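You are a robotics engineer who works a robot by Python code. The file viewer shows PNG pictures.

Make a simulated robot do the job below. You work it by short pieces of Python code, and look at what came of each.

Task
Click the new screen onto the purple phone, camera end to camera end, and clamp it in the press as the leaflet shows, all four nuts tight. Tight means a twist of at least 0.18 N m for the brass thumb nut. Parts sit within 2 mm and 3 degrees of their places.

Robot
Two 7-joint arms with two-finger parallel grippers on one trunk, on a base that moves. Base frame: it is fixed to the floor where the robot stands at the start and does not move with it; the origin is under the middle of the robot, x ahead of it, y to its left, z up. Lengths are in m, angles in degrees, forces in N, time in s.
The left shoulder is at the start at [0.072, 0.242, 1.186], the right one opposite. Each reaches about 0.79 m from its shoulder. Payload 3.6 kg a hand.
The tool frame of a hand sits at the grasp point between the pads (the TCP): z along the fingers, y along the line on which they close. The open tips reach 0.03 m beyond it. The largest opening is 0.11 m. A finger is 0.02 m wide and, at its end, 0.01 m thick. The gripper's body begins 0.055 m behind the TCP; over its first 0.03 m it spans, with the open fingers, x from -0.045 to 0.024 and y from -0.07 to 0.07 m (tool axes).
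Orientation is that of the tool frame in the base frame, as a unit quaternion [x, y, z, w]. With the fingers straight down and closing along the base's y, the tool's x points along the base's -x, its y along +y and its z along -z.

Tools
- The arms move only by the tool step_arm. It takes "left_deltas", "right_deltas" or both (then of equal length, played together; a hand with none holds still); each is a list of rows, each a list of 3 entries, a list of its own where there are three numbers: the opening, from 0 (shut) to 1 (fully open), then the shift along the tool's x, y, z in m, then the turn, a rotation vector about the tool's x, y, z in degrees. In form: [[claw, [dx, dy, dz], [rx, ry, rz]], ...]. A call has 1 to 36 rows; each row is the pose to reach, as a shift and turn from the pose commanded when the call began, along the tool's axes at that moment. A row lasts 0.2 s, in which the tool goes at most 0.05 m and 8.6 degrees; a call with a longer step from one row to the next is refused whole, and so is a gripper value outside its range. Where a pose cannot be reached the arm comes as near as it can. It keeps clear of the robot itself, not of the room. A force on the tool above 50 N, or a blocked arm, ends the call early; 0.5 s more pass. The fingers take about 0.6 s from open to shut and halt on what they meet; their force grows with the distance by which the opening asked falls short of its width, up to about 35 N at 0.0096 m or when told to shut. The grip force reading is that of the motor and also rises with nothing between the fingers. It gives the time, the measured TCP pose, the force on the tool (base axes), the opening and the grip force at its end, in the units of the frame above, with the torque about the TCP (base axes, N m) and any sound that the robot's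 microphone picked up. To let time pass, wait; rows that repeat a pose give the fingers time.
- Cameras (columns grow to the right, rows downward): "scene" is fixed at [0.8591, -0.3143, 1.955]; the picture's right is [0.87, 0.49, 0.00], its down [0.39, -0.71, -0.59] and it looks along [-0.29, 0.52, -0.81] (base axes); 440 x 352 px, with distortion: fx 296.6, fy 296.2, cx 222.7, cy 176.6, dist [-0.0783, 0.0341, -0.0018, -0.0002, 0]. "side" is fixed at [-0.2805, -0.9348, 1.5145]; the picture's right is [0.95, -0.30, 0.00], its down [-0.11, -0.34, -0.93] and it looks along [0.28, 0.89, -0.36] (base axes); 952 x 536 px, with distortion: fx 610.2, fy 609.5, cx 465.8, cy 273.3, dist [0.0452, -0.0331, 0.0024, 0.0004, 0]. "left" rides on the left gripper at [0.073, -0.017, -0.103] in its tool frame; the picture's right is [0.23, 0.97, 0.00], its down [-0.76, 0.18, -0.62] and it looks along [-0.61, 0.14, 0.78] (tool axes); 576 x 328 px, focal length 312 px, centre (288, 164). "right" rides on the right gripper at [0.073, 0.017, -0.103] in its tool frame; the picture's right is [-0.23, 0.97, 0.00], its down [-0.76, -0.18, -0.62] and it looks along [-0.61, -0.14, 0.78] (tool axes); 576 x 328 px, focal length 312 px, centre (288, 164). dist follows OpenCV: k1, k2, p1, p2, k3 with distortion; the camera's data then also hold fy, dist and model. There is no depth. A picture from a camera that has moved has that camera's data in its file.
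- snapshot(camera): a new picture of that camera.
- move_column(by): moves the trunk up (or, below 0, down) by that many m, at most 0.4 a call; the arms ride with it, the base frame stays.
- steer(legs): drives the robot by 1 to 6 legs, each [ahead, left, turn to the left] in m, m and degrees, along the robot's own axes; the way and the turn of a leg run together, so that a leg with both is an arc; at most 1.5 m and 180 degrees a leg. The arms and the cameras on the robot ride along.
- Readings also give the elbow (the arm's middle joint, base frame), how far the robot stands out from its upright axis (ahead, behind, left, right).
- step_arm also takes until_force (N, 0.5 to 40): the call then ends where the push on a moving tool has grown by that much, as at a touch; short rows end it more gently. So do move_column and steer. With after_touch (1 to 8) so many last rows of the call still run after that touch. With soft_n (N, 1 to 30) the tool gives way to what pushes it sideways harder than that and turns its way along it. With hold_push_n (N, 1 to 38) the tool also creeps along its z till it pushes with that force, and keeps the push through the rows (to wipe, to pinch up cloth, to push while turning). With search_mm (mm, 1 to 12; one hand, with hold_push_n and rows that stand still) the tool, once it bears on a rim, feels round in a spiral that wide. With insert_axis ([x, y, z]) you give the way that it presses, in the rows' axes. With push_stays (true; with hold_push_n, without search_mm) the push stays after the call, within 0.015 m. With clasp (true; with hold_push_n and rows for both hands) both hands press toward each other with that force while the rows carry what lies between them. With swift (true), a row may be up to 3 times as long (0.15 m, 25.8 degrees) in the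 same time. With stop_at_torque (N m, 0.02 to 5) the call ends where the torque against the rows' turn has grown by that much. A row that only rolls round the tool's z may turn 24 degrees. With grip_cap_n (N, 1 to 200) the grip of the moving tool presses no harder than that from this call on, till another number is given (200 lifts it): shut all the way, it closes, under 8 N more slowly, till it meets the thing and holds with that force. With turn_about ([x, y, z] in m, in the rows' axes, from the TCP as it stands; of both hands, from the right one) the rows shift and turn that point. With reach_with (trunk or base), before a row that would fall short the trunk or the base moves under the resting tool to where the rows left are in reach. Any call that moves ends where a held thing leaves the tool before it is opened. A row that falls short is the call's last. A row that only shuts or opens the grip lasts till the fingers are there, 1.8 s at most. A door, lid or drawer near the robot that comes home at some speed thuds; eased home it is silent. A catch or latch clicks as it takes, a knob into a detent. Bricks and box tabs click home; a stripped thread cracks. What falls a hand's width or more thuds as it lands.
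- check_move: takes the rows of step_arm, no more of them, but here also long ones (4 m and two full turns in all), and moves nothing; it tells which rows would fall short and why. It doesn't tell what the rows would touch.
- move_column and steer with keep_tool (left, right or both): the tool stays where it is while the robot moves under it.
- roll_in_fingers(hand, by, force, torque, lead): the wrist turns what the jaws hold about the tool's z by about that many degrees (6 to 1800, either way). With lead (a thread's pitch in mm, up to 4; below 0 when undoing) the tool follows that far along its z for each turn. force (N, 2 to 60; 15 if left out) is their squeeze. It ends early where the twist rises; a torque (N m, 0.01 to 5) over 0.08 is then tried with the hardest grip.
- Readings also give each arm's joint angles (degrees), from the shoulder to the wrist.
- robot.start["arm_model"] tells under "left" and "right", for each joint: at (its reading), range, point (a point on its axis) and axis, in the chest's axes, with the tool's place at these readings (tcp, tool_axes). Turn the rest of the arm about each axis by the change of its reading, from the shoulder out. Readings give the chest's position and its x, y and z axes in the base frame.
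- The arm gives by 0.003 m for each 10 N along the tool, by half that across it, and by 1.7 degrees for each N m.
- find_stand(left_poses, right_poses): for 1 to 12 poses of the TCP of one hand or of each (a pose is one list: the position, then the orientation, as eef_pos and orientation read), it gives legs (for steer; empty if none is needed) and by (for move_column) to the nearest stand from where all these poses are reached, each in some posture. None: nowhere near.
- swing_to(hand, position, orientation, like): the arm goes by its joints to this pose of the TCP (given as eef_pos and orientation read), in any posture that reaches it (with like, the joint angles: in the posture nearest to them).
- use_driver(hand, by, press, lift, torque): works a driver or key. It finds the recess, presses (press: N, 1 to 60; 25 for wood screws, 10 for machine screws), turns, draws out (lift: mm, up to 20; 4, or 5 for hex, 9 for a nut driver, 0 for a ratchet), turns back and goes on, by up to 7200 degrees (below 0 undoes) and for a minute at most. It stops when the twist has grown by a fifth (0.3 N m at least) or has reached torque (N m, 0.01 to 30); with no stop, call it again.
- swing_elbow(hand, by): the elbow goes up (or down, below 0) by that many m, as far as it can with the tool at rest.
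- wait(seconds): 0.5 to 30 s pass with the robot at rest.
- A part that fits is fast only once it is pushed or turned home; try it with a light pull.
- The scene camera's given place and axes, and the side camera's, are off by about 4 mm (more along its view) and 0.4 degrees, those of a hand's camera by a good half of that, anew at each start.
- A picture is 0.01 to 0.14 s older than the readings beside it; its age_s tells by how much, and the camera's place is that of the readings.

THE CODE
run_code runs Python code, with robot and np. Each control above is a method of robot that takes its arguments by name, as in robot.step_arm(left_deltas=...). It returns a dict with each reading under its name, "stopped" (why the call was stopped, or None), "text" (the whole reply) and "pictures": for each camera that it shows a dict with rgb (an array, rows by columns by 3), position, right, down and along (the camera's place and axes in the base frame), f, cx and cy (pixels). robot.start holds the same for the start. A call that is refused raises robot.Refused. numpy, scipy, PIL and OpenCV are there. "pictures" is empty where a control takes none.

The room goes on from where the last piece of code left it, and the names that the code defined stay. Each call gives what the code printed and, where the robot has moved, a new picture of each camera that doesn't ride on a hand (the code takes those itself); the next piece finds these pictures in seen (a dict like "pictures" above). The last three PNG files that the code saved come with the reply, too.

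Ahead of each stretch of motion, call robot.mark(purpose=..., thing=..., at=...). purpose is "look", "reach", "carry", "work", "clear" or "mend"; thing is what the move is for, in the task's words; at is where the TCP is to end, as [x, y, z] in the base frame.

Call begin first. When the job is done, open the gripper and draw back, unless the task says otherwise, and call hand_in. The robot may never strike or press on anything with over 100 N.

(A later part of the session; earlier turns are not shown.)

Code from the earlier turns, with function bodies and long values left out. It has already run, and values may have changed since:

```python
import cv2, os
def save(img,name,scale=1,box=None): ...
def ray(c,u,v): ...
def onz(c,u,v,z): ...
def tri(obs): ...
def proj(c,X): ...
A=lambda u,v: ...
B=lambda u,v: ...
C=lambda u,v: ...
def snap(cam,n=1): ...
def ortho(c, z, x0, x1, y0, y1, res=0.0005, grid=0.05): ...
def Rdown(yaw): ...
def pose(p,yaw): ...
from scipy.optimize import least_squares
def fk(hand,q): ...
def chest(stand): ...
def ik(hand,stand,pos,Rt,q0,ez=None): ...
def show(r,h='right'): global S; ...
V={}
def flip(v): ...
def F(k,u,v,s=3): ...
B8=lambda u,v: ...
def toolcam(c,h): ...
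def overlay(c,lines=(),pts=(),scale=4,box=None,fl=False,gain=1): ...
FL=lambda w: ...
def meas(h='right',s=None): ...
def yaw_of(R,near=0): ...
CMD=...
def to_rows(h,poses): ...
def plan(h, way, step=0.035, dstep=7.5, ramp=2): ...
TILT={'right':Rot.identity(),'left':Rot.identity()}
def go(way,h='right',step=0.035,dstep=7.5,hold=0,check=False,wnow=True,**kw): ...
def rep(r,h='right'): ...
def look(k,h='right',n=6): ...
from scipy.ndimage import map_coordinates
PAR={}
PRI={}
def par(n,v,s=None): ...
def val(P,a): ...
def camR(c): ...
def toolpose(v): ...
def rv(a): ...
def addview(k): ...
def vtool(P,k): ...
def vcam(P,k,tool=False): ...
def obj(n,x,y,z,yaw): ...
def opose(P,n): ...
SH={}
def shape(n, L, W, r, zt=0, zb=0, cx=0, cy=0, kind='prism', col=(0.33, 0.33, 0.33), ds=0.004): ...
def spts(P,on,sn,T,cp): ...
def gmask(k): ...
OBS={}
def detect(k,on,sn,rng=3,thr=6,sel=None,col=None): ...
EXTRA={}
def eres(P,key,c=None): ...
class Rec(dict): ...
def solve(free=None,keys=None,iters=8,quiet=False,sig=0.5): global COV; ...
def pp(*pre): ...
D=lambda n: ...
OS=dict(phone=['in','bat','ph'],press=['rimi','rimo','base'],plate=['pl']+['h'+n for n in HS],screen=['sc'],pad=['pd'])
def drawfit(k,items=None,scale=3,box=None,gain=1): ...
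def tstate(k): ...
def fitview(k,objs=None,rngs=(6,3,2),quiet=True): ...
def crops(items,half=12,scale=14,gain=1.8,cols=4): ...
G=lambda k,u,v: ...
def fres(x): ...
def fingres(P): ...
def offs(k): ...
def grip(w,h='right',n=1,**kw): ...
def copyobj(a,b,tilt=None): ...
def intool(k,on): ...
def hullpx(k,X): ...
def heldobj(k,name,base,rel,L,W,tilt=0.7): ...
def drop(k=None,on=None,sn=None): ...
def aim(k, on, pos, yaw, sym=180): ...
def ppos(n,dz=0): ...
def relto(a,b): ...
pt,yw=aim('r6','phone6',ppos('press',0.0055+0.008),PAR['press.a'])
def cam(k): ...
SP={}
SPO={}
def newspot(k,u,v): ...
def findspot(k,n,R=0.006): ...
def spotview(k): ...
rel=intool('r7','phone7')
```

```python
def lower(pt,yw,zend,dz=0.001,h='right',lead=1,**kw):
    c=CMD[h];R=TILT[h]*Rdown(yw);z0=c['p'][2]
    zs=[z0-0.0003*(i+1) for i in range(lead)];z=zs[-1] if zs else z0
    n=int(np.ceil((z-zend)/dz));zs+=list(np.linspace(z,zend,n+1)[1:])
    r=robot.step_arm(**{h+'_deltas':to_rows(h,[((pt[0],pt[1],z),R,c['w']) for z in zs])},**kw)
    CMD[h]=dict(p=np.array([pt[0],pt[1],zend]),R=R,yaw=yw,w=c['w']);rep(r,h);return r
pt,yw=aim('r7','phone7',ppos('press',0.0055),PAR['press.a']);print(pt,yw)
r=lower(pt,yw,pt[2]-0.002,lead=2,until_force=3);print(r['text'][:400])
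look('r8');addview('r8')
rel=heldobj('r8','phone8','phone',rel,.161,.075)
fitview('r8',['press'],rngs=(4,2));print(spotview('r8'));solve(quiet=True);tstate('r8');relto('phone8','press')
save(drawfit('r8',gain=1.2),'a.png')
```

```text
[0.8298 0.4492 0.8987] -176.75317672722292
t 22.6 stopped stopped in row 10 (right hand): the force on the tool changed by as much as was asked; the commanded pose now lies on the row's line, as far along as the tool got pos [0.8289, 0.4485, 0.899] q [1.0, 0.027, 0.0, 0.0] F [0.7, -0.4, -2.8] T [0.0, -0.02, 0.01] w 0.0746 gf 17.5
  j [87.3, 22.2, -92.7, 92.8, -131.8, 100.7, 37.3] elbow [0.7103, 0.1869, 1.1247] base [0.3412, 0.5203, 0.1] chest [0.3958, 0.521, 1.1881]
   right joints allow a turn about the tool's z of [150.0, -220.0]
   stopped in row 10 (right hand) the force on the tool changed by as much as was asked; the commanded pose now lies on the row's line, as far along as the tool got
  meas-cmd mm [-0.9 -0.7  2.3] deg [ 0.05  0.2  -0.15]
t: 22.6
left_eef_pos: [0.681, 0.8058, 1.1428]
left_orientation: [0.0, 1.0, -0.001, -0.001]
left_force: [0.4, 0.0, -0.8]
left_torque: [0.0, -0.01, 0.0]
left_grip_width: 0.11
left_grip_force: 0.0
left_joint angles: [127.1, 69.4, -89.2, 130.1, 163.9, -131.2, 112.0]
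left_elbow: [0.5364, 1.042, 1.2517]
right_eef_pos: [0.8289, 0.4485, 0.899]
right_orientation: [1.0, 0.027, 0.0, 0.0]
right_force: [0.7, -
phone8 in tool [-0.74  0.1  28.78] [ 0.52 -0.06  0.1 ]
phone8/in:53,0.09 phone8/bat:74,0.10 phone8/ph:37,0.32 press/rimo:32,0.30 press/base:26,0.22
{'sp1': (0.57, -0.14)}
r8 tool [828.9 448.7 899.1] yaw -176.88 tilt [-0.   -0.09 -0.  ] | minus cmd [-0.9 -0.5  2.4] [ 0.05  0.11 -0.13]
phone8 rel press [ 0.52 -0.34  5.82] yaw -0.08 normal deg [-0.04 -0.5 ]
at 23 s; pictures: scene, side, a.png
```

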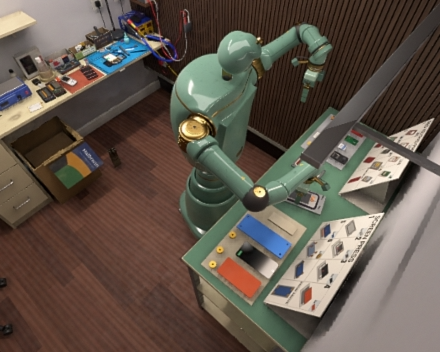

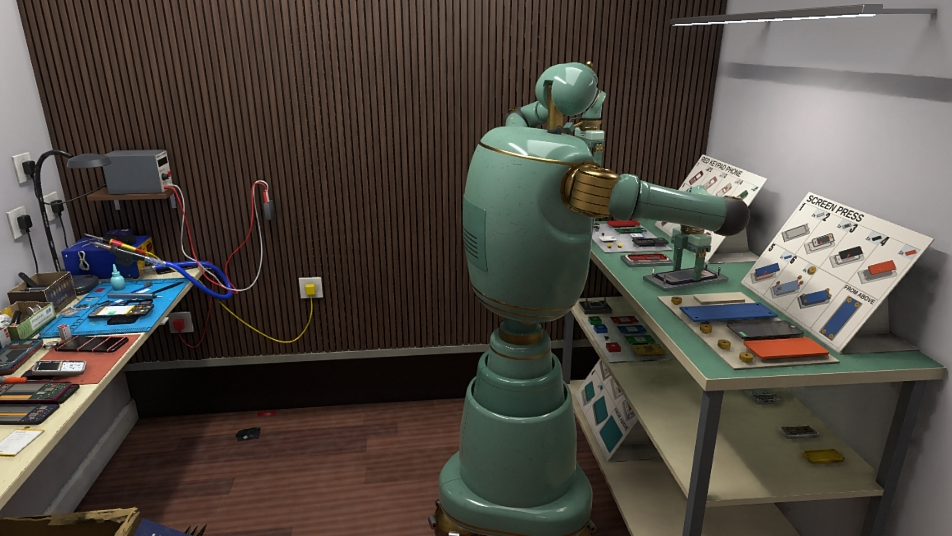

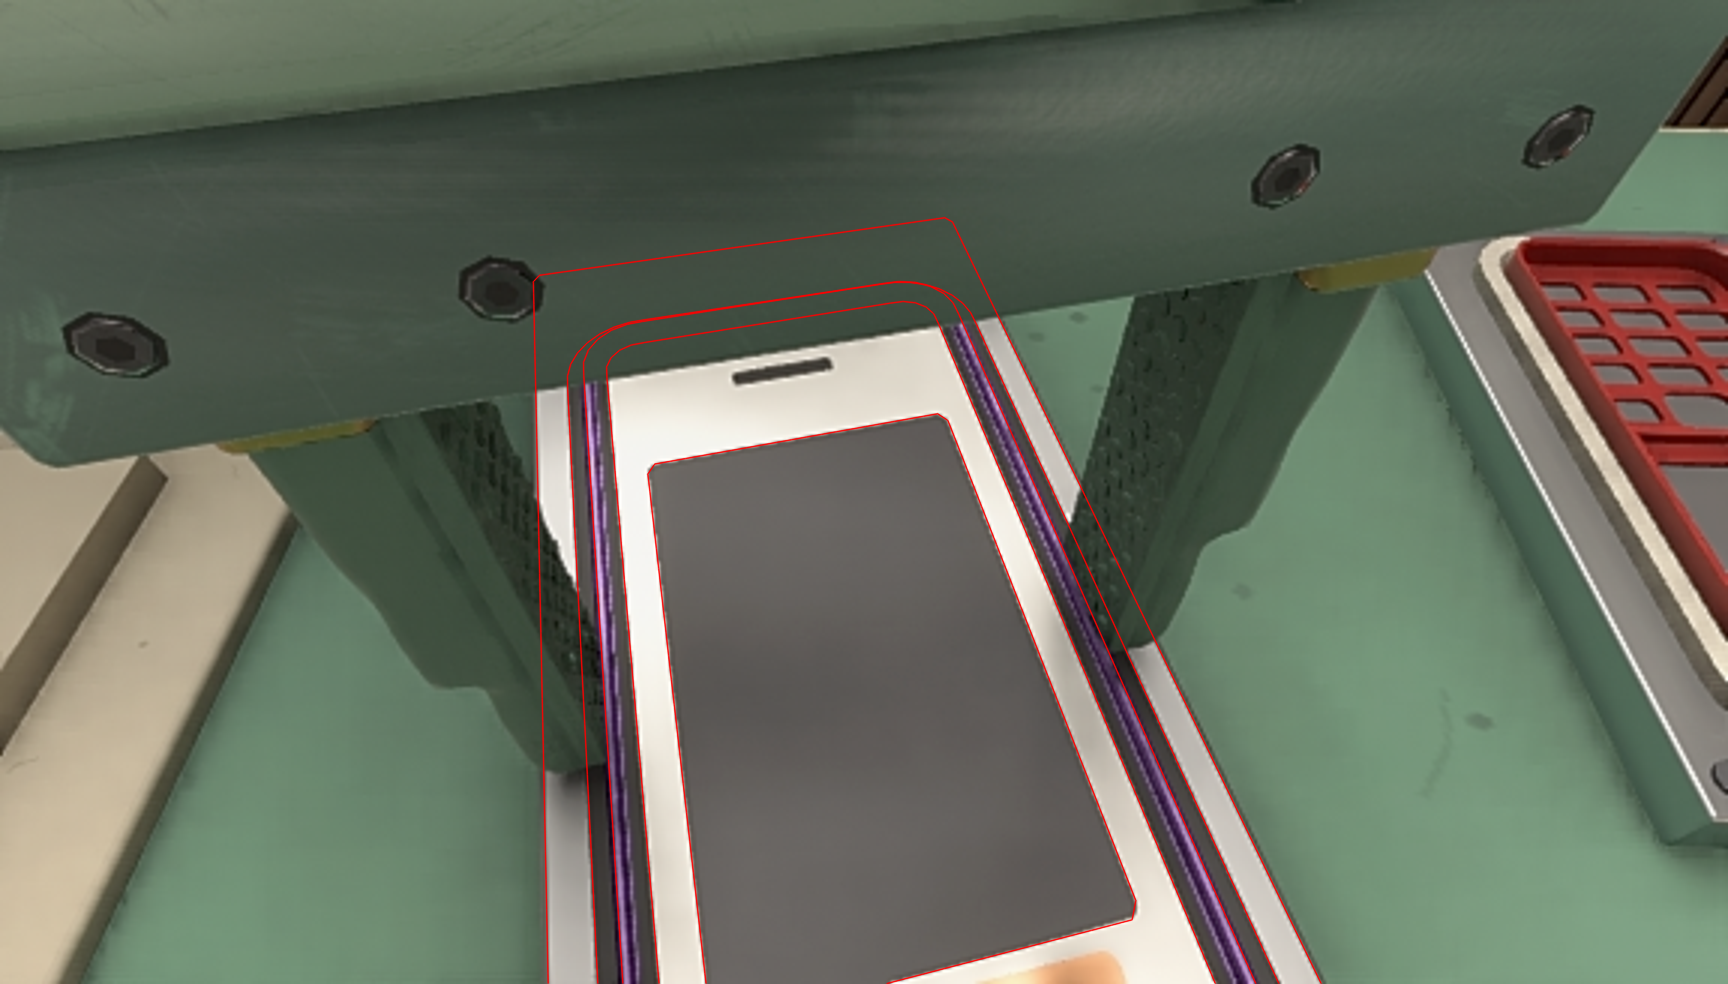

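```python
CMD['right']['p'][2]=0.8988
robot.mark(purpose='clear',thing='purple phone',at=[0.83,0.44,0.96])
r=grip(0.083)
p0=CMD['right']['p'];y0=CMD['right']['yaw']
r=go([(p0+[0,0,0.02],y0,0.083),((0.832,0.44,0.96),-178,0.083)],step=0.03);look('r9');addview('r9')
copyobj('phone8','phoneN',0.3)
fitview('r9',['press','phoneN'],rngs=(4,2));drop('r9','press','rimi');print(spotview('r9'));solve(quiet=True);tstate('r9');relto('phoneN','press');pp('right','press.')
save(drawfit('r9',gain=1.2),'a.png')
```

```text
t 24.0 stopped None pos [0.8281, 0.4493, 0.8987] q [1.0, 0.027, 0.0, 0.0] F [-0.1, -0.1, -0.5] T [0.03, -0.02, -0.02] w 0.0828 gf 0.1
  j [87.2, 22.3, -92.8, 92.9, -131.8, 100.7, 37.3] elbow [0.7103, 0.1869, 1.1247] base [0.3412, 0.5203, 0.1] chest [0.3958, 0.521, 1.1882]
   left_mean force [-0.11, -0.21, 0.01]
   right_mean force [-0.05, 0.27, 0.11]
   right joints allow a turn about the tool's z of [150.0, -220.0]
  meas-cmd mm [-1.7  0.1 -0.1] deg [ 0.05  0.2  -0.15]
t 25.5 stopped None pos [0.8304, 0.4389, 0.959] q [1.0, 0.016, 0.001, -0.002] F [0.2, 0.7, -0.2] T [0.0, 0.0, 0.02] w 0.0828 gf 0.1
  j [94.0, 24.7, -90.7, 96.3, -128.1, 106.3, 36.1] elbow [0.71, 0.1767, 1.1623] base [0.3412, 0.5203, 0.1] chest [0.3957, 0.521, 1.1881]
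   right joints allow a turn about the tool's z of [160.0, -210.0]
  meas-cmd mm [-1.6 -1.1 -1. ] deg [ 0.28  0.09 -0.17]
press/rimi:68,0.14 press/rimo:84,0.15 press/base:108,0.08 phoneN/in:81,0.11 phoneN/bat:60,0.31 phoneN/ph:85,0.29
{'sp0': (-0.47, 0.05), 'sp1': (-0.48, 0.12), 'sp4': (-0.31, -0.23)}
r9 tool [830.5 438.1 959.6] yaw -178.11 tilt [ 0.19 -0.16  0.  ] | minus cmd [-1.5 -1.9 -0.4] [ 0.24  0.04 -0.11]
phoneN rel press [ 1.07 -0.44  6.86] yaw -0.07 normal deg [ 0.32 -0.08]
right mx=-3.04(0.36) mrx=-0.09(0.05) my=-1.28(0.19) mry=0.09(0.06) mz=1.15(0.96) mrz=-0.05(0.08) f=3.81(1.68) k1=2.04(1.03)
press. x=827.69(0.24) y=448.91(0.22) z=864.22(0.97) a=3.08(0.08)
at 25 s; pictures: scene, side, a.png
```

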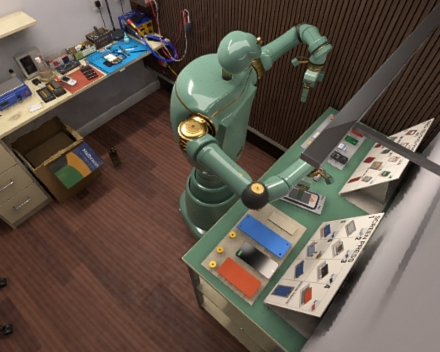

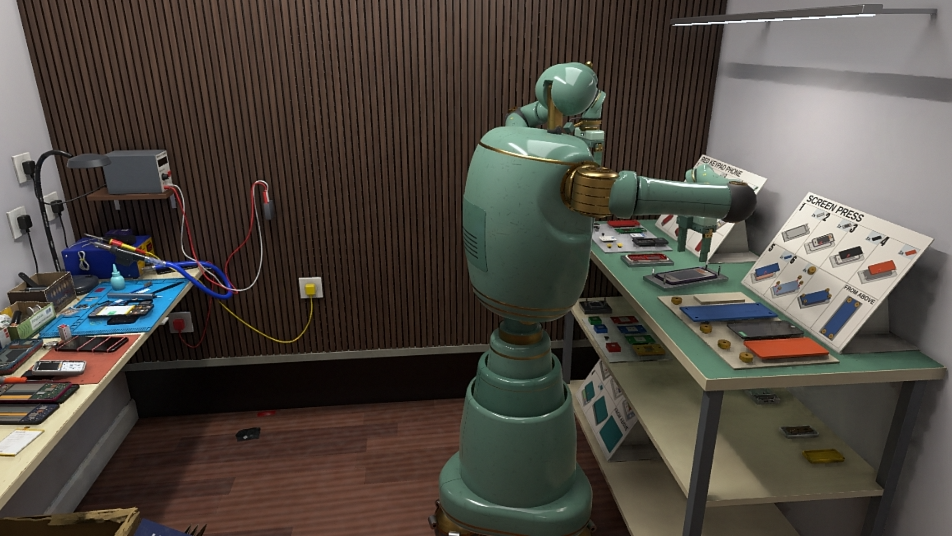

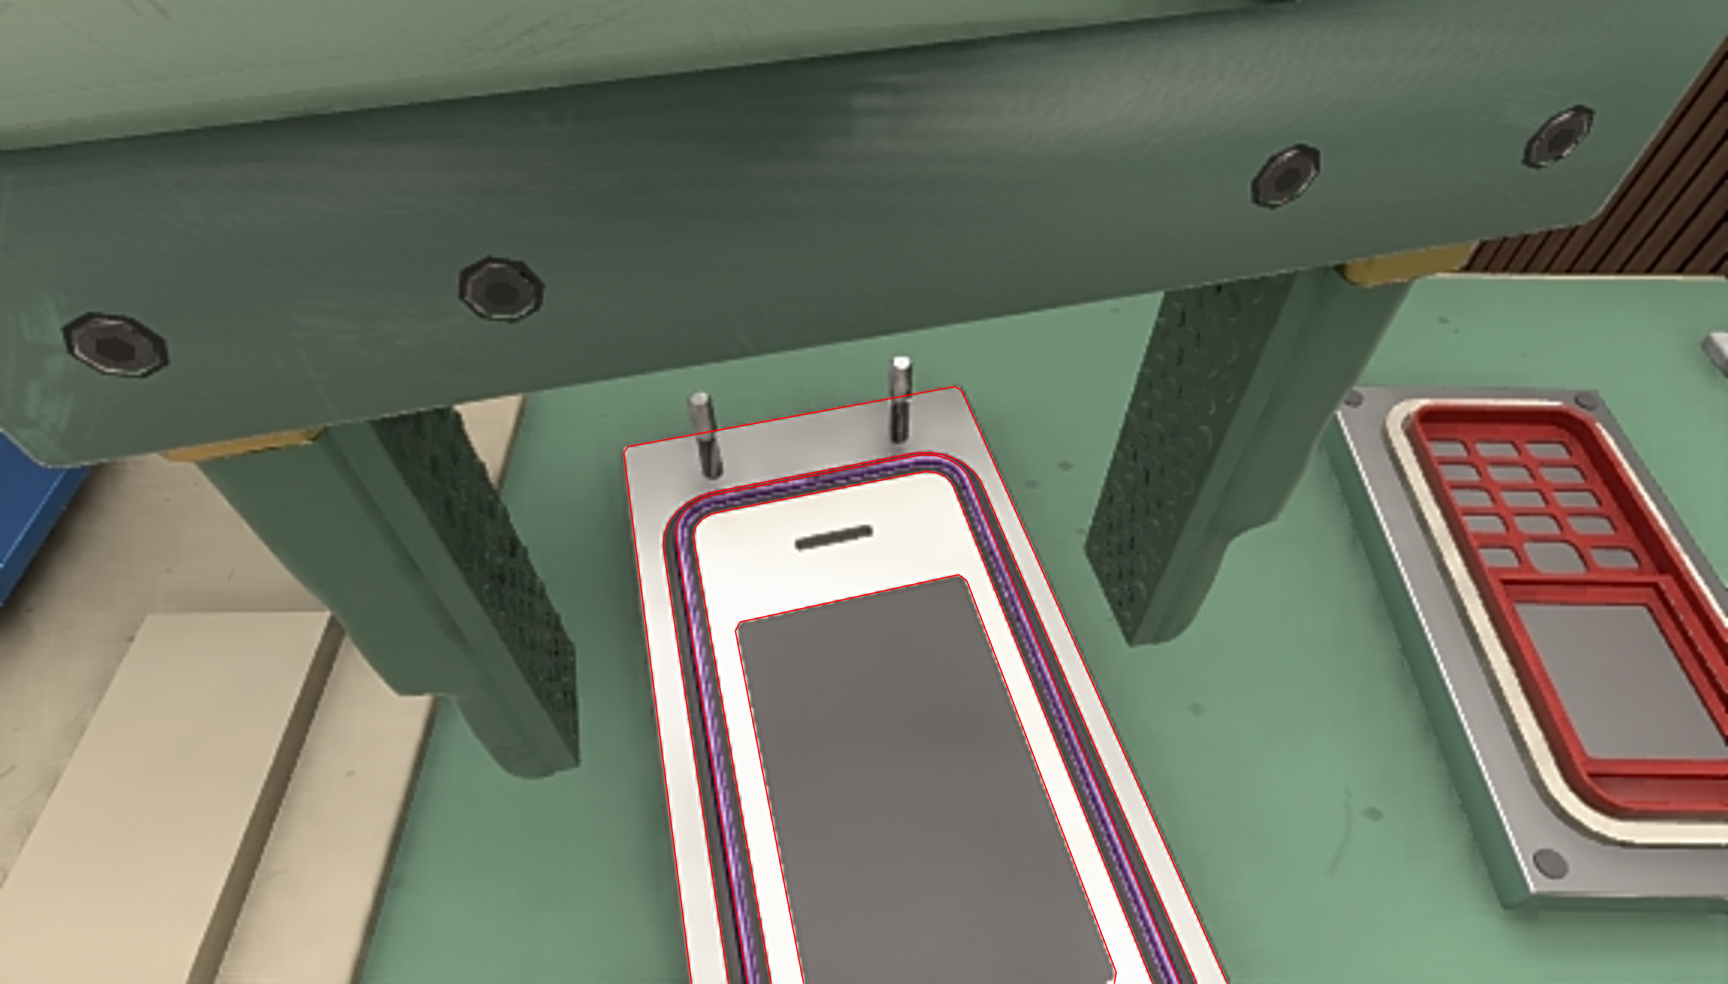

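```python
par('phoneN.tx',0,0.02);par('phoneN.ty',0,0.02);solve(quiet=True);relto('phoneN','press')
def profile(k,on,side,lo,hi,span,z=0,ds=0.00005):
    c=cam(k);p,R=opose(PAR,on);m=gmask(k) if not V[k].get('occ') else None
    if m is None:
        occ=V[k].pop('occ');m=gmask(k);V[k]['occ']=occ
    s=np.arange(lo,hi,ds);rows=[]
    n=np.array({'+y':(0,1,0),'-y':(0,-1,0),'+x':(1,0,0),'-x':(-1,0,0)}[side],float);t=np.cross([0,0,1],n)
    for a in np.arange(-span,span,0.0005):
        X=(s[:,None]*n+a*t+[0,0,z])@R.T+p;uv=proj(c,X)
        if uv.min()<1 or uv[:,0].max()>574 or uv[:,1].max()>326 or m[uv[:,1].astype(int),uv[:,0].astype(int)].any():continue
        rows.append(np.stack([map_coordinates(V[k]['rgb'][...,i].astype(float),[uv[:,1],uv[:,0]],order=1) for i in range(3)],1))
    if not rows: return None,None
    cl=R.T@(c['position']-p);return np.mean(rows,0),((lo+hi)/2-cl@n)/(cl[2]-z)
def profimg(items,lo,hi,span,z=0):
    T=[]
    for k,on,side in items:
        pr,sl=profile(k,on,side,lo,hi,span,z)
        if pr is None: continue
        im=np.repeat(np.repeat((255*(pr/255)**0.6)[None],50,0),5,1).astype(np.uint8).copy()
        for y in np.arange(np.ceil(lo*1000),hi*1000):
            q=int((y/1000-lo)/0.00005*5);cv2.line(im,(q,40),(q,50),(255,0,0),1);cv2.putText(im,'%d'%y,(q+2,48),0,0.35,(255,0,0),1)
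        cv2.putText(im,'%s %s slope %.2f'%(k,side,sl),(2,14),0,0.5,(0,0,255),1);T.append(im)
    return np.vstack(T)
it=[(k,'phone',s) for k in('r2','r3','r4') for s in('+y','-y')]+[('r9','phoneN',s) for s in('+y','-y')]+[('r6','phone6',s) for s in('+y','-y')]
it2=[(k,'phone',s) for k in('r1','r2','r3') for s in('+x','-x')]+[('r9','phoneN','+x')]
save(np.vstack([profimg(it,0.031,0.043,0.06),profimg(it2,0.074,0.086,0.022)[:,:1200]]) if False else profimg(it,0.031,0.043,0.06),'a.png');save(profimg(it2,0.074,0.086,0.022),'b.png')
```

```text
phoneN rel press [ 0.9  -0.46  7.02] yaw -0.13 normal deg [ 0. -0.]
at 25 s; pictures: a.png, b.png
```

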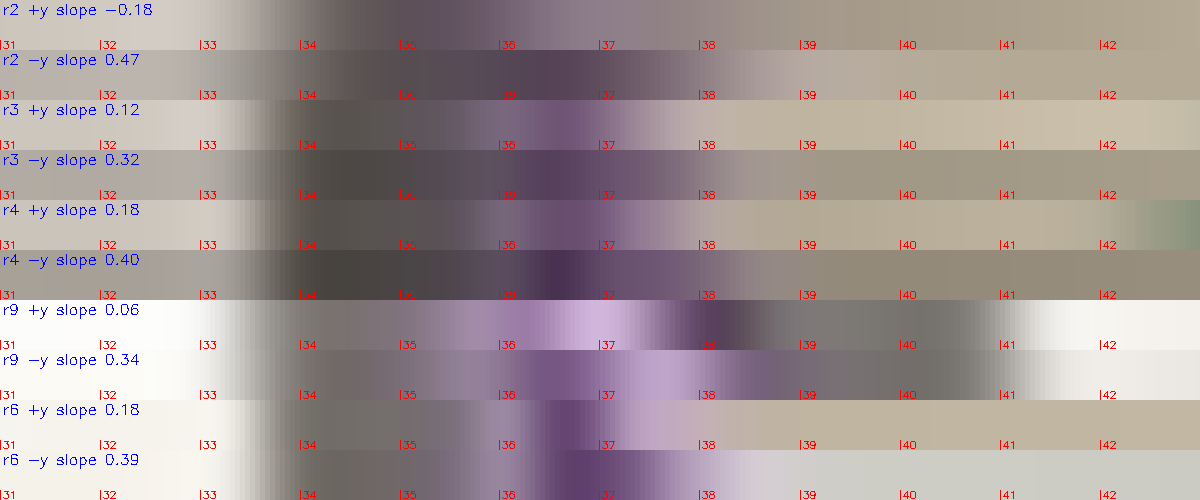

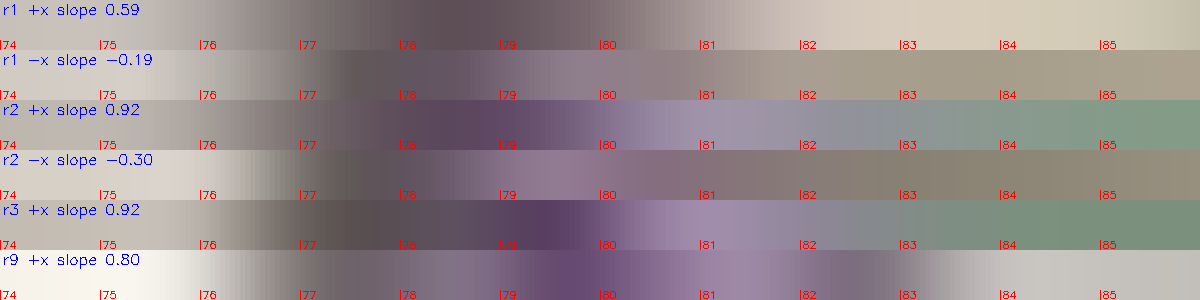

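```python
SG={'in':1,'rimi':1,'base':1,'bat':-1,'rimo':-1,'sc':-1}
def eres(P,key,c=None):
    o=OBS[key];c=c or vcam(P,key[0]);X,_=spts(P,key[1],key[2],o[:,:4],c['position'])
    e=((proj(c,X)-o[:,4:6])*o[:,6:8]).sum(1)
    if key[2] in SG:
        n='b.%s.%s'%key[:2]
        if n not in PAR: par(n,0.05,0.12)
        if n not in P: P[n]=PAR[n]
        e=e+SG[key[2]]*P[n]
    return e
for k in('r7','r8','r9'): drop(k,None,'ph')
solve(quiet=True);print({n:round(v,2) for n,v in PAR.items() if n.startswith('b.')});relto('phoneN','press');relto('phone8','press');pp('right','g.','tab.','press.','phone.','screen.','plate.','pad.','d.');tstate('r8');tstate('r9')
dp,dy=offs('r9')
way=[(ppos('screen',0.075)-dp+[0.003,0,0],PAR['screen.a']-180-dy,0.083)];print(way)
go(way,check=True)
```

```text
{'b.r0.phone': np.float64(0.07), 'b.r0.press': np.float64(0.18), 'b.r0.screen': np.float64(0.01), 'b.r1.phone': np.float64(0.07), 'b.r1.press': np.float64(-0.01), 'b.r1.screen': np.float64(0.05), 'b.r2.phone': np.float64(0.07), 'b.r2.press': np.float64(-0.02), 'b.r2.screen': np.float64(0.08), 'b.r3.phone': np.float64(0.03), 'b.r3.press': np.float64(0.09), 'b.r4.phone': np.float64(-0.01), 'b.r4.press': np.float64(0.29), 'b.r5.phone5': np.float64(0.01), 'b.r5.press': np.float64(0.3), 'b.r6.phone6': np.float64(0.07), 'b.r6.press': np.float64(-0.13), 'b.r7.phone7': np.float64(0.07), 'b.r7.press': np.float64(-0.12), 'b.r8.phone8': np.float64(0.07), 'b.r8.press': np.float64(-0.2), 'b.r9.press': np.float64(-0.13), 'b.r9.phoneN': np.float64(0.15)}
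phoneN rel press [ 0.16 -0.27  5.64] yaw -0.14 normal deg [ 0. -0.]
phone8 rel press [ 0.17 -0.29  5.56] yaw -0.06 normal deg [ 0.07 -0.38]
right mx=-3.11(0.36) mrx=-0.10(0.05) my=-1.33(0.19) mry=0.08(0.06) mz=1.27(0.96) mrz=-0.06(0.08) f=3.30(1.68) k1=1.57(1.06)
g. x=9.65(0.13) o=0.55(0.19) z=29.45(0.88)
tab. z=850.93(1.04)
press. x=827.69(0.24) y=448.92(0.22) z=864.35(0.97) a=3.08(0.08)
phone. x=809.89(0.28) y=294.12(0.21) z=871.42(0.97) a=-9.82(0.08)
screen. x=788.13(0.48) y=99.49(0.49) z=868.37(1.05) a=-9.30(0.12)
plate. x=769.11(0.35) y=202.11(0.32) z=871.78(0.99) a=-10.43(0.08)
pad. x=759.24(0.62) y=6.32(0.71) z=870.41(1.23) a=-10.35(0.17)
d. inL=152.85(0.27) inW=67.09(0.13) inr=6.63(0.26) phL=160.52(0.34) phW=74.91(0.16) phr=10.85(0.28) phT=3.08(0.35) phe=-2.32(0.14) btL=91.63(0.17) btW=55.83(0.11) btx=-2.02(0.07) bty=-0.02(0.02) rimL=162.47(0.27) rimW=76.49(0.16) rimr=11.46(0.23) rimt=3.41(0.07) rimh=4.04(0.10) baL=219.59(0.39) baW=97.52(0.17) plL=213.97(0.36) plW=77.00(0.19) plT=5.39(0.23) hL=94.73(0.17) hW=25.85(0.10) hD=6.82(0.12) scL=156.13(0.43) scW=70.44(0.37) scr=8.23(0.49) scT=2.29(0.39) pdL=157.58(0.61) pdW=71.88(0.51) pdr=7.15(0.85) pdT=4.62(0.69)
r8 tool [828.9 448.7 899.3] yaw -176.87 tilt [-0.01 -0.09 -0.  ] | minus cmd [-0.9 -0.6  0.5] [ 0.04  0.11 -0.12]
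r9 tool [830.4 438.1 959.6] yaw -178.12 tilt [ 0.19 -0.18  0.  ] | minus cmd [-1.6 -1.9 -0.4] [ 0.24  0.02 -0.12]
[(array([0.7927, 0.1014, 0.9437]), np.float64(-189.17556665771934), 0.083)]
12 every row is in reach
at 25 s; pictures: scene, side
```

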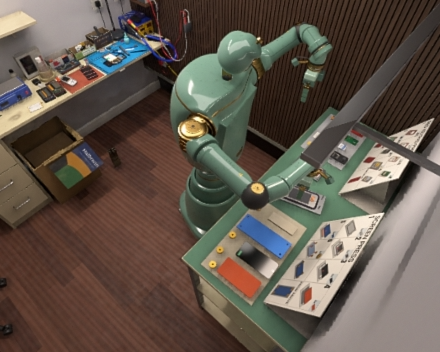

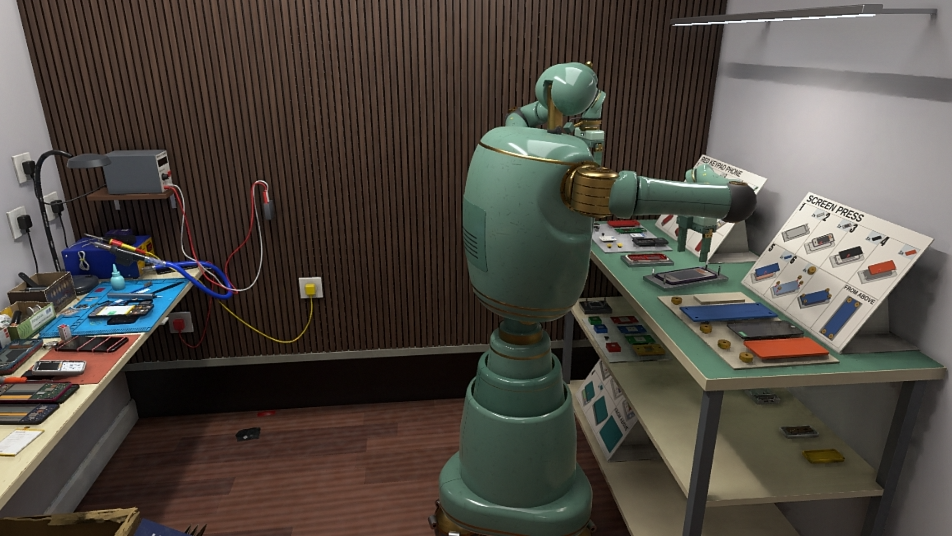

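```python
robot.mark(purpose='reach',thing='new screen',at=[0.784,0.100,0.896])
way=[(ppos('screen',0.07)-dp+[-0.002,0,0],PAR['screen.a']-180-dy,0.083)]
r=go(way,step=0.04);look('r10');addview('r10')
SH['pd']['col']=np.array([1,-1.,0])
for k in('r0','r1','r2','r3'): detect(k,'pad','pd',3)
fitview('r10',['screen','plate','pad']);tstate('r10');pp('right','r10.','screen.','plate.','pad.','d.sc','d.p')
save(drawfit('r10',gain=1.2),'a.png');save(overlay(cam('r10'),scale=6,box=(170,60,400,220),fl=True,gain=1.5),'b.png')
```

```text
t 28.3 stopped None pos [0.7855, 0.1008, 0.9373] q [0.997, -0.079, 0.0, 0.001] F [0.7, -0.2, 0.7] T [-0.01, -0.03, 0.01] w 0.0828 gf 0.0
  j [91.3, 75.2, -92.0, 104.7, -124.2, 98.5, 8.8] elbow [0.5209, -0.0128, 1.1712] base [0.3412, 0.5203, 0.1] chest [0.3957, 0.5209, 1.1882]
   right joints allow a turn about the tool's z of [160.0, -180.0]
  meas-cmd mm [-2.2 -0.6 -1.4] deg [-0.06  0.21  0.11]
screen/sc:81,0.19 plate/pl:27,0.14 plate/hFL:6,0.96 pad/pd:25,0.11
r10 tool [786.1 100.2 937.9] yaw -189.01 tilt [-0.12 -0.06 -0.  ] | minus cmd [-1.6 -1.2 -0.9] [-0.07  0.15  0.17]
right mx=-3.12(0.34) mrx=-0.14(0.04) my=-1.38(0.17) mry=0.11(0.05) mz=1.13(0.95) mrz=-0.02(0.06) f=2.97(1.48) k1=1.93(0.97)
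r10. x=0.33(0.38) rx=-0.03(0.06) y=0.20(0.36) ry=-0.02(0.06) z=-0.53(0.26) rz=-0.01(0.05)
screen. x=788.30(0.35) y=98.50(0.35) z=866.96(0.98) a=-9.38(0.09)
plate. x=768.78(0.26) y=202.27(0.23) z=871.97(0.96) a=-10.45(0.07)
pad. x=759.25(0.43) y=5.97(0.48) z=871.61(1.04) a=-10.39(0.13)
d.sc L=157.03(0.32) W=71.31(0.19) r=8.41(0.38) T=1.51(0.31)
d.p hL=160.51(0.31) hW=74.93(0.14) hr=10.86(0.28) hT=3.07(0.35) he=-2.31(0.14) lL=213.87(0.30) lW=76.95(0.17) lT=5.21(0.22) dL=155.94(0.48) dW=70.30(0.35) dr=5.76(0.59) dT=6.47(0.49)
at 28 s; pictures: scene, side, a.png, b.png
```

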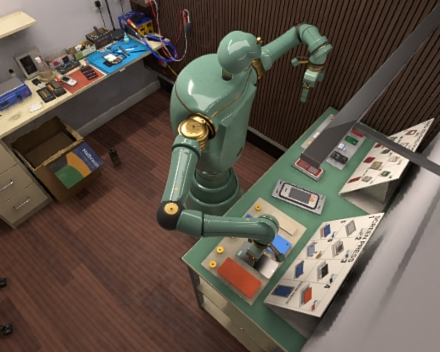

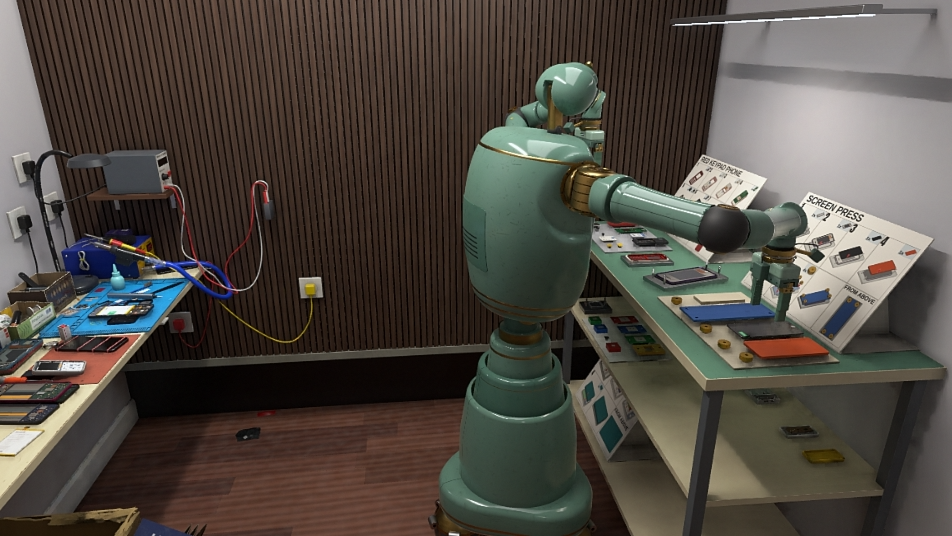

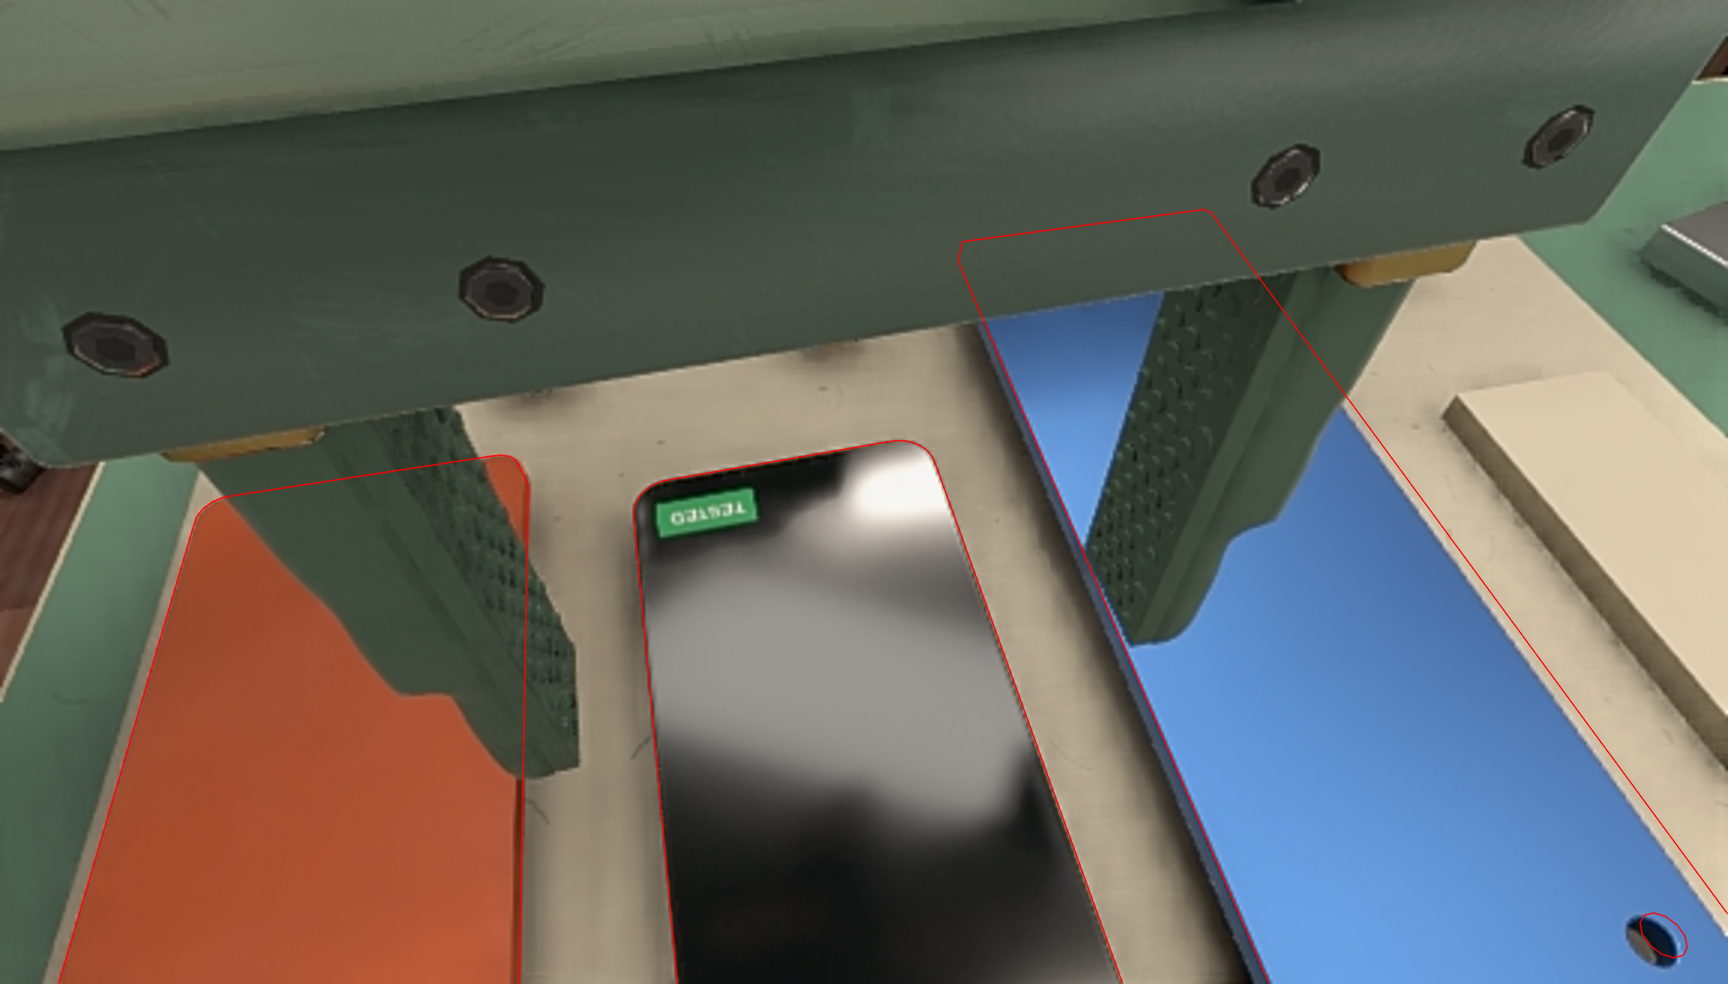

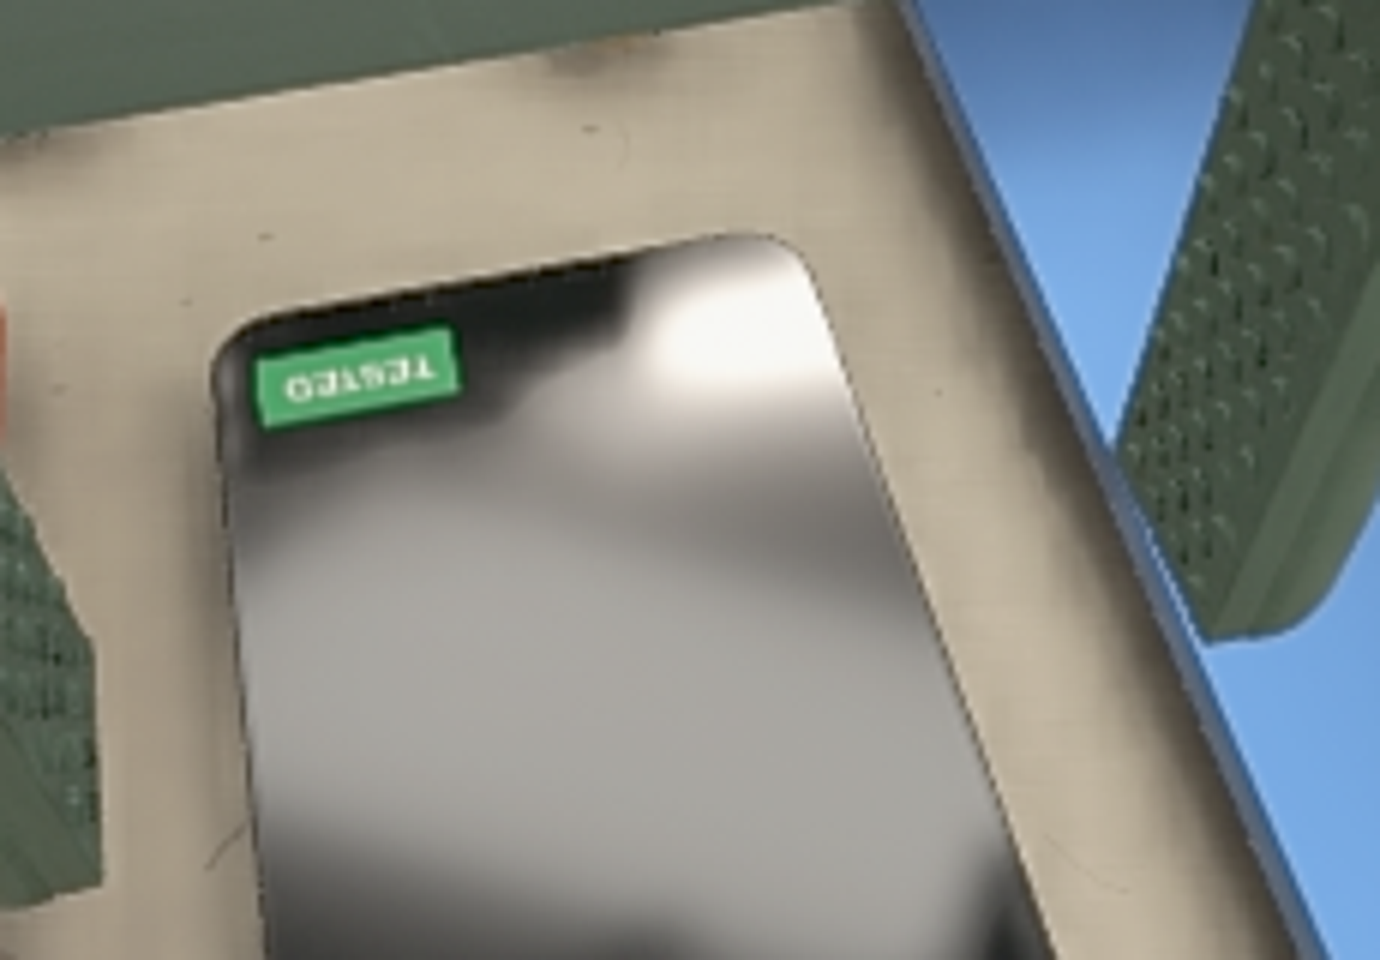

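```python
for a in 'xy': PRI['r0.'+a]=(0,0.002)
PRI['r0.rz']=(0,0.2)
for a in 'xyz': PRI['r10.'+a]=(0,0.0015)
drop('r10');solve(quiet=True)
def loc(k,on,u,v,dz=0):
    p,R=opose(PAR,on);return R.T@(onz(cam(k),*F(k,u,v)[1:],p[2]+dz)-p)
cs=np.array([loc('r10','screen',*a) for a in((656,505),(752,489),(758,520),(660,538))]);print(cs*1000)
c0=loc('r0','screen',1098,667);c1=loc('r3','screen',1483,310);print(c0,c1)
for n,v in dict(stx=c0[0],sty=c0[1],stL=0.010,stW=0.022,cmx=c1[0],cmy=c1[1],cmD=0.009).items(): par('d.'+n,v,0.003)
shape('st',D('stL'),D('stW'),0,cx=D('stx'),cy=D('sty'),col=(-1,1,0),ds=0.002)
shape('cm',D('cmD'),D('cmD'),lambda P:P['d.cmD']/2,cx=D('cmx'),cy=D('cmy'));SG['cm']=1
OS['screen']=['sc','st','cm']
for rng in(3,2):
    for k in('r0','r1'): detect(k,'screen','st',rng)
    for k in('r0','r1','r3'): detect(k,'screen','cm',rng)
    solve(quiet=True)
pp('screen.','pad.','d.s','d.cm','d.pd','r0.')
for rng in(8,4,2):
    detect('r10','plate','pl',rng,thr=12);detect('r10','plate','hFL',rng,thr=20);detect('r10','screen','st',rng);detect('r10','pad','pd',rng,thr=15);solve(quiet=True)
tstate('r10');pp('right','r0.','r10.','screen.','plate.','pad.','d.s','d.p','d.h')
solve()
save(drawfit('r10',[('screen','sc'),('screen','st'),('plate','pl'),('plate','hFL'),('pad','pd'),('press','base')],gain=1.2),'a.png')
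```

```text
[[-69.8111 -31.2491   0.    ]
 [-69.5321  -9.1927   0.    ]
 [-60.3512  -9.2153   0.    ]
 [-60.29   -31.1941   0.    ]]
[-0.0658 -0.0197  0.    ] [ 0.0717 -0.      0.    ]
screen. x=787.89(0.53) y=99.66(0.55) z=868.53(1.05) a=-9.37(0.13)
pad. x=759.32(0.69) y=6.25(0.77) z=872.11(1.23) a=-10.42(0.18)
d.s cL=156.22(0.43) cW=70.52(0.36) cr=8.31(0.49) cT=2.19(0.36) tx=-66.29(0.19) ty=-19.29(0.25) tL=10.24(0.19) tW=23.23(0.42)
d.cm x=71.38(0.33) y=-0.14(0.30) D=8.56(0.45)
d.pd L=155.65(0.62) W=69.81(0.51) r=5.54(0.85) T=6.77(0.67)
r0. x=-0.20(0.55) rx=-0.02(0.05) y=0.69(0.61) ry=0.01(0.05) z=-0.25(0.37) rz=-0.03(0.04)
r10 tool [785.3 100.1 937.9] yaw -189.04 tilt [-0.07 -0.03 -0.  ] | minus cmd [-2.5 -1.2 -0.9] [-0.02  0.17  0.14]
right mx=-2.99(0.38) mrx=-0.08(0.05) my=-1.23(0.21) mry=0.05(0.06) mz=1.23(0.96) mrz=-0.02(0.08) f=3.99(1.76) k1=0.95(1.01)
r0. x=-0.19(0.53) rx=-0.02(0.05) y=0.68(0.58) ry=0.02(0.05) z=-0.22(0.36) rz=-0.03(0.04)
r10. x=-0.48(0.60) rx=0.02(0.07) y=0.16(0.55) ry=0.01(0.06) z=-0.53(0.33) rz=-0.03(0.05)
screen. x=788.01(0.48) y=99.62(0.51) z=868.42(1.01) a=-9.36(0.13)
plate. x=769.01(0.36) y=202.28(0.35) z=871.95(0.99) a=-10.46(0.09)
pad. x=759.28(0.61) y=6.42(0.68) z=872.47(1.07) a=-10.43(0.14)
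d.s cL=156.28(0.41) cW=70.60(0.34) cr=8.35(0.49) cT=2.08(0.33) tx=-66.28(0.18) ty=-19.66(0.21) tL=9.90(0.12) tW=23.48(0.30)
d.p hL=160.51(0.35) hW=74.87(0.17) hr=10.85(0.28) hT=3.07(0.34) he=-2.31(0.14) lL=213.94(0.37) lW=76.98(0.19) lT=5.34(0.22) dL=155.40(0.52) dW=69.79(0.35) dr=5.14(0.59) dT=7.03(0.50)
d.h L=94.72(0.17) W=25.81(0.09) D=6.82(0.11)
r0/phone/in:124,0.11 r0/phone/bat:84,0.10 r0/phone/ph:130,0.19 r0/press/rimi:24,0.14 r0/press/rimo:27,0.20 r0/press/base:73,0.19 r0/plate/pl:162,0.10 r0/plate/hFL:12,0.40 r0/plate/hFR:12,0.37 r0/plate/hNL:12,0.15 r0/plate/hNR:12,0.09 r0/screen/sc:129,0.07 r0/pad/pd:88,0.10 r1/phone/in:118,0.08 r1/phone/bat:84,0.09 r1/phone/ph:121,0.08 r1/press/rimi:103,0.07 r1/press/rimo:104,0.08 r1/press/base:122,0.07 r1/plate/pl:92,0.24 r1/plate/hFR:12,0.26 r1/screen/sc:116,0.07 r1/pad/pd:38,0.08 r2/phone/in:124,0.07 r2/phone/bat:84,0.08 r2/phone/ph:118,0.12 r2/press/rimi:105,0.13 r2/press/rimo:100,0.07 r2/press/base:71,0.15 r2/plate/pl:91,0.10 r2/plate/hFL:5,0.62 r2/plate/hNL:12,0.15 r2/plate/hNR:12,0.13 r2/screen/sc:56,0.06 r2/pad/pd:32,0.11 r3/phone/in:83,0.07 r3/phone/bat:64,0.12 r3/phone/ph:87,0.07 r3/press/rimi:26,0.10 r3/press/rimo:23,0.28 r3/press/base:18,0.21 r3/plate/pl:58,0.15 r3/plate/hFL:12,0.14 r3/pad/pd:6,0.14 r4/phone/in:53,0.09 r4/phone/bat:74,0.12 r4/phone/ph:52,0.09 r4/press/rimi:19,0.14 r4/press/rimo:17,0.21 r4/press/base:9,0.04 r4/plate/pl:31,0.12 r5/phone5/in:53,0.05 r5/phone5/bat:74,0.10 r5/phone5/ph:36,0.07 r5/press/rimi:21,0.12 r5/press/rimo:22,0.11 r5/press/base:11,0.16 r5/plate/pl:31,0.08 r6/phone6/in:53,0.05 r6/phone6/bat:74,0.12 r6/phone6/ph:36,0.10 r6/press/rimi:26,0.06 r6/press/rimo:28,0.08 r6/press/base:34,0.09 r6/plate/pl:18,0.05 r7/phone7/in:53,0.06 r7/phone7/bat:74,0.09 r7/press/rimo:12,0.15 r7/press/base:28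,0.05 r8/phone8/in:53,0.07 r8/phone8/bat:74,0.08 r8/press/rimo:32,0.12 r8/press/base:26,0.06 r9/press/rimo:84,0.06 r9/press/base:108,0.08 r9/phoneN/in:81,0.06 r9/phoneN/bat:60,0.11 r0/screen/st:42,0.21 r1/screen/st:29,0.12 r0/screen/cm:12,0.06 r1/screen/cm:12,0.15 r10/plate/pl:29,0.07 r10/plate/hFL:4,0.28 r10/screen/st:41,0.12 r10/pad/pd:25,0.04
at 28 s; pictures: a.png
```

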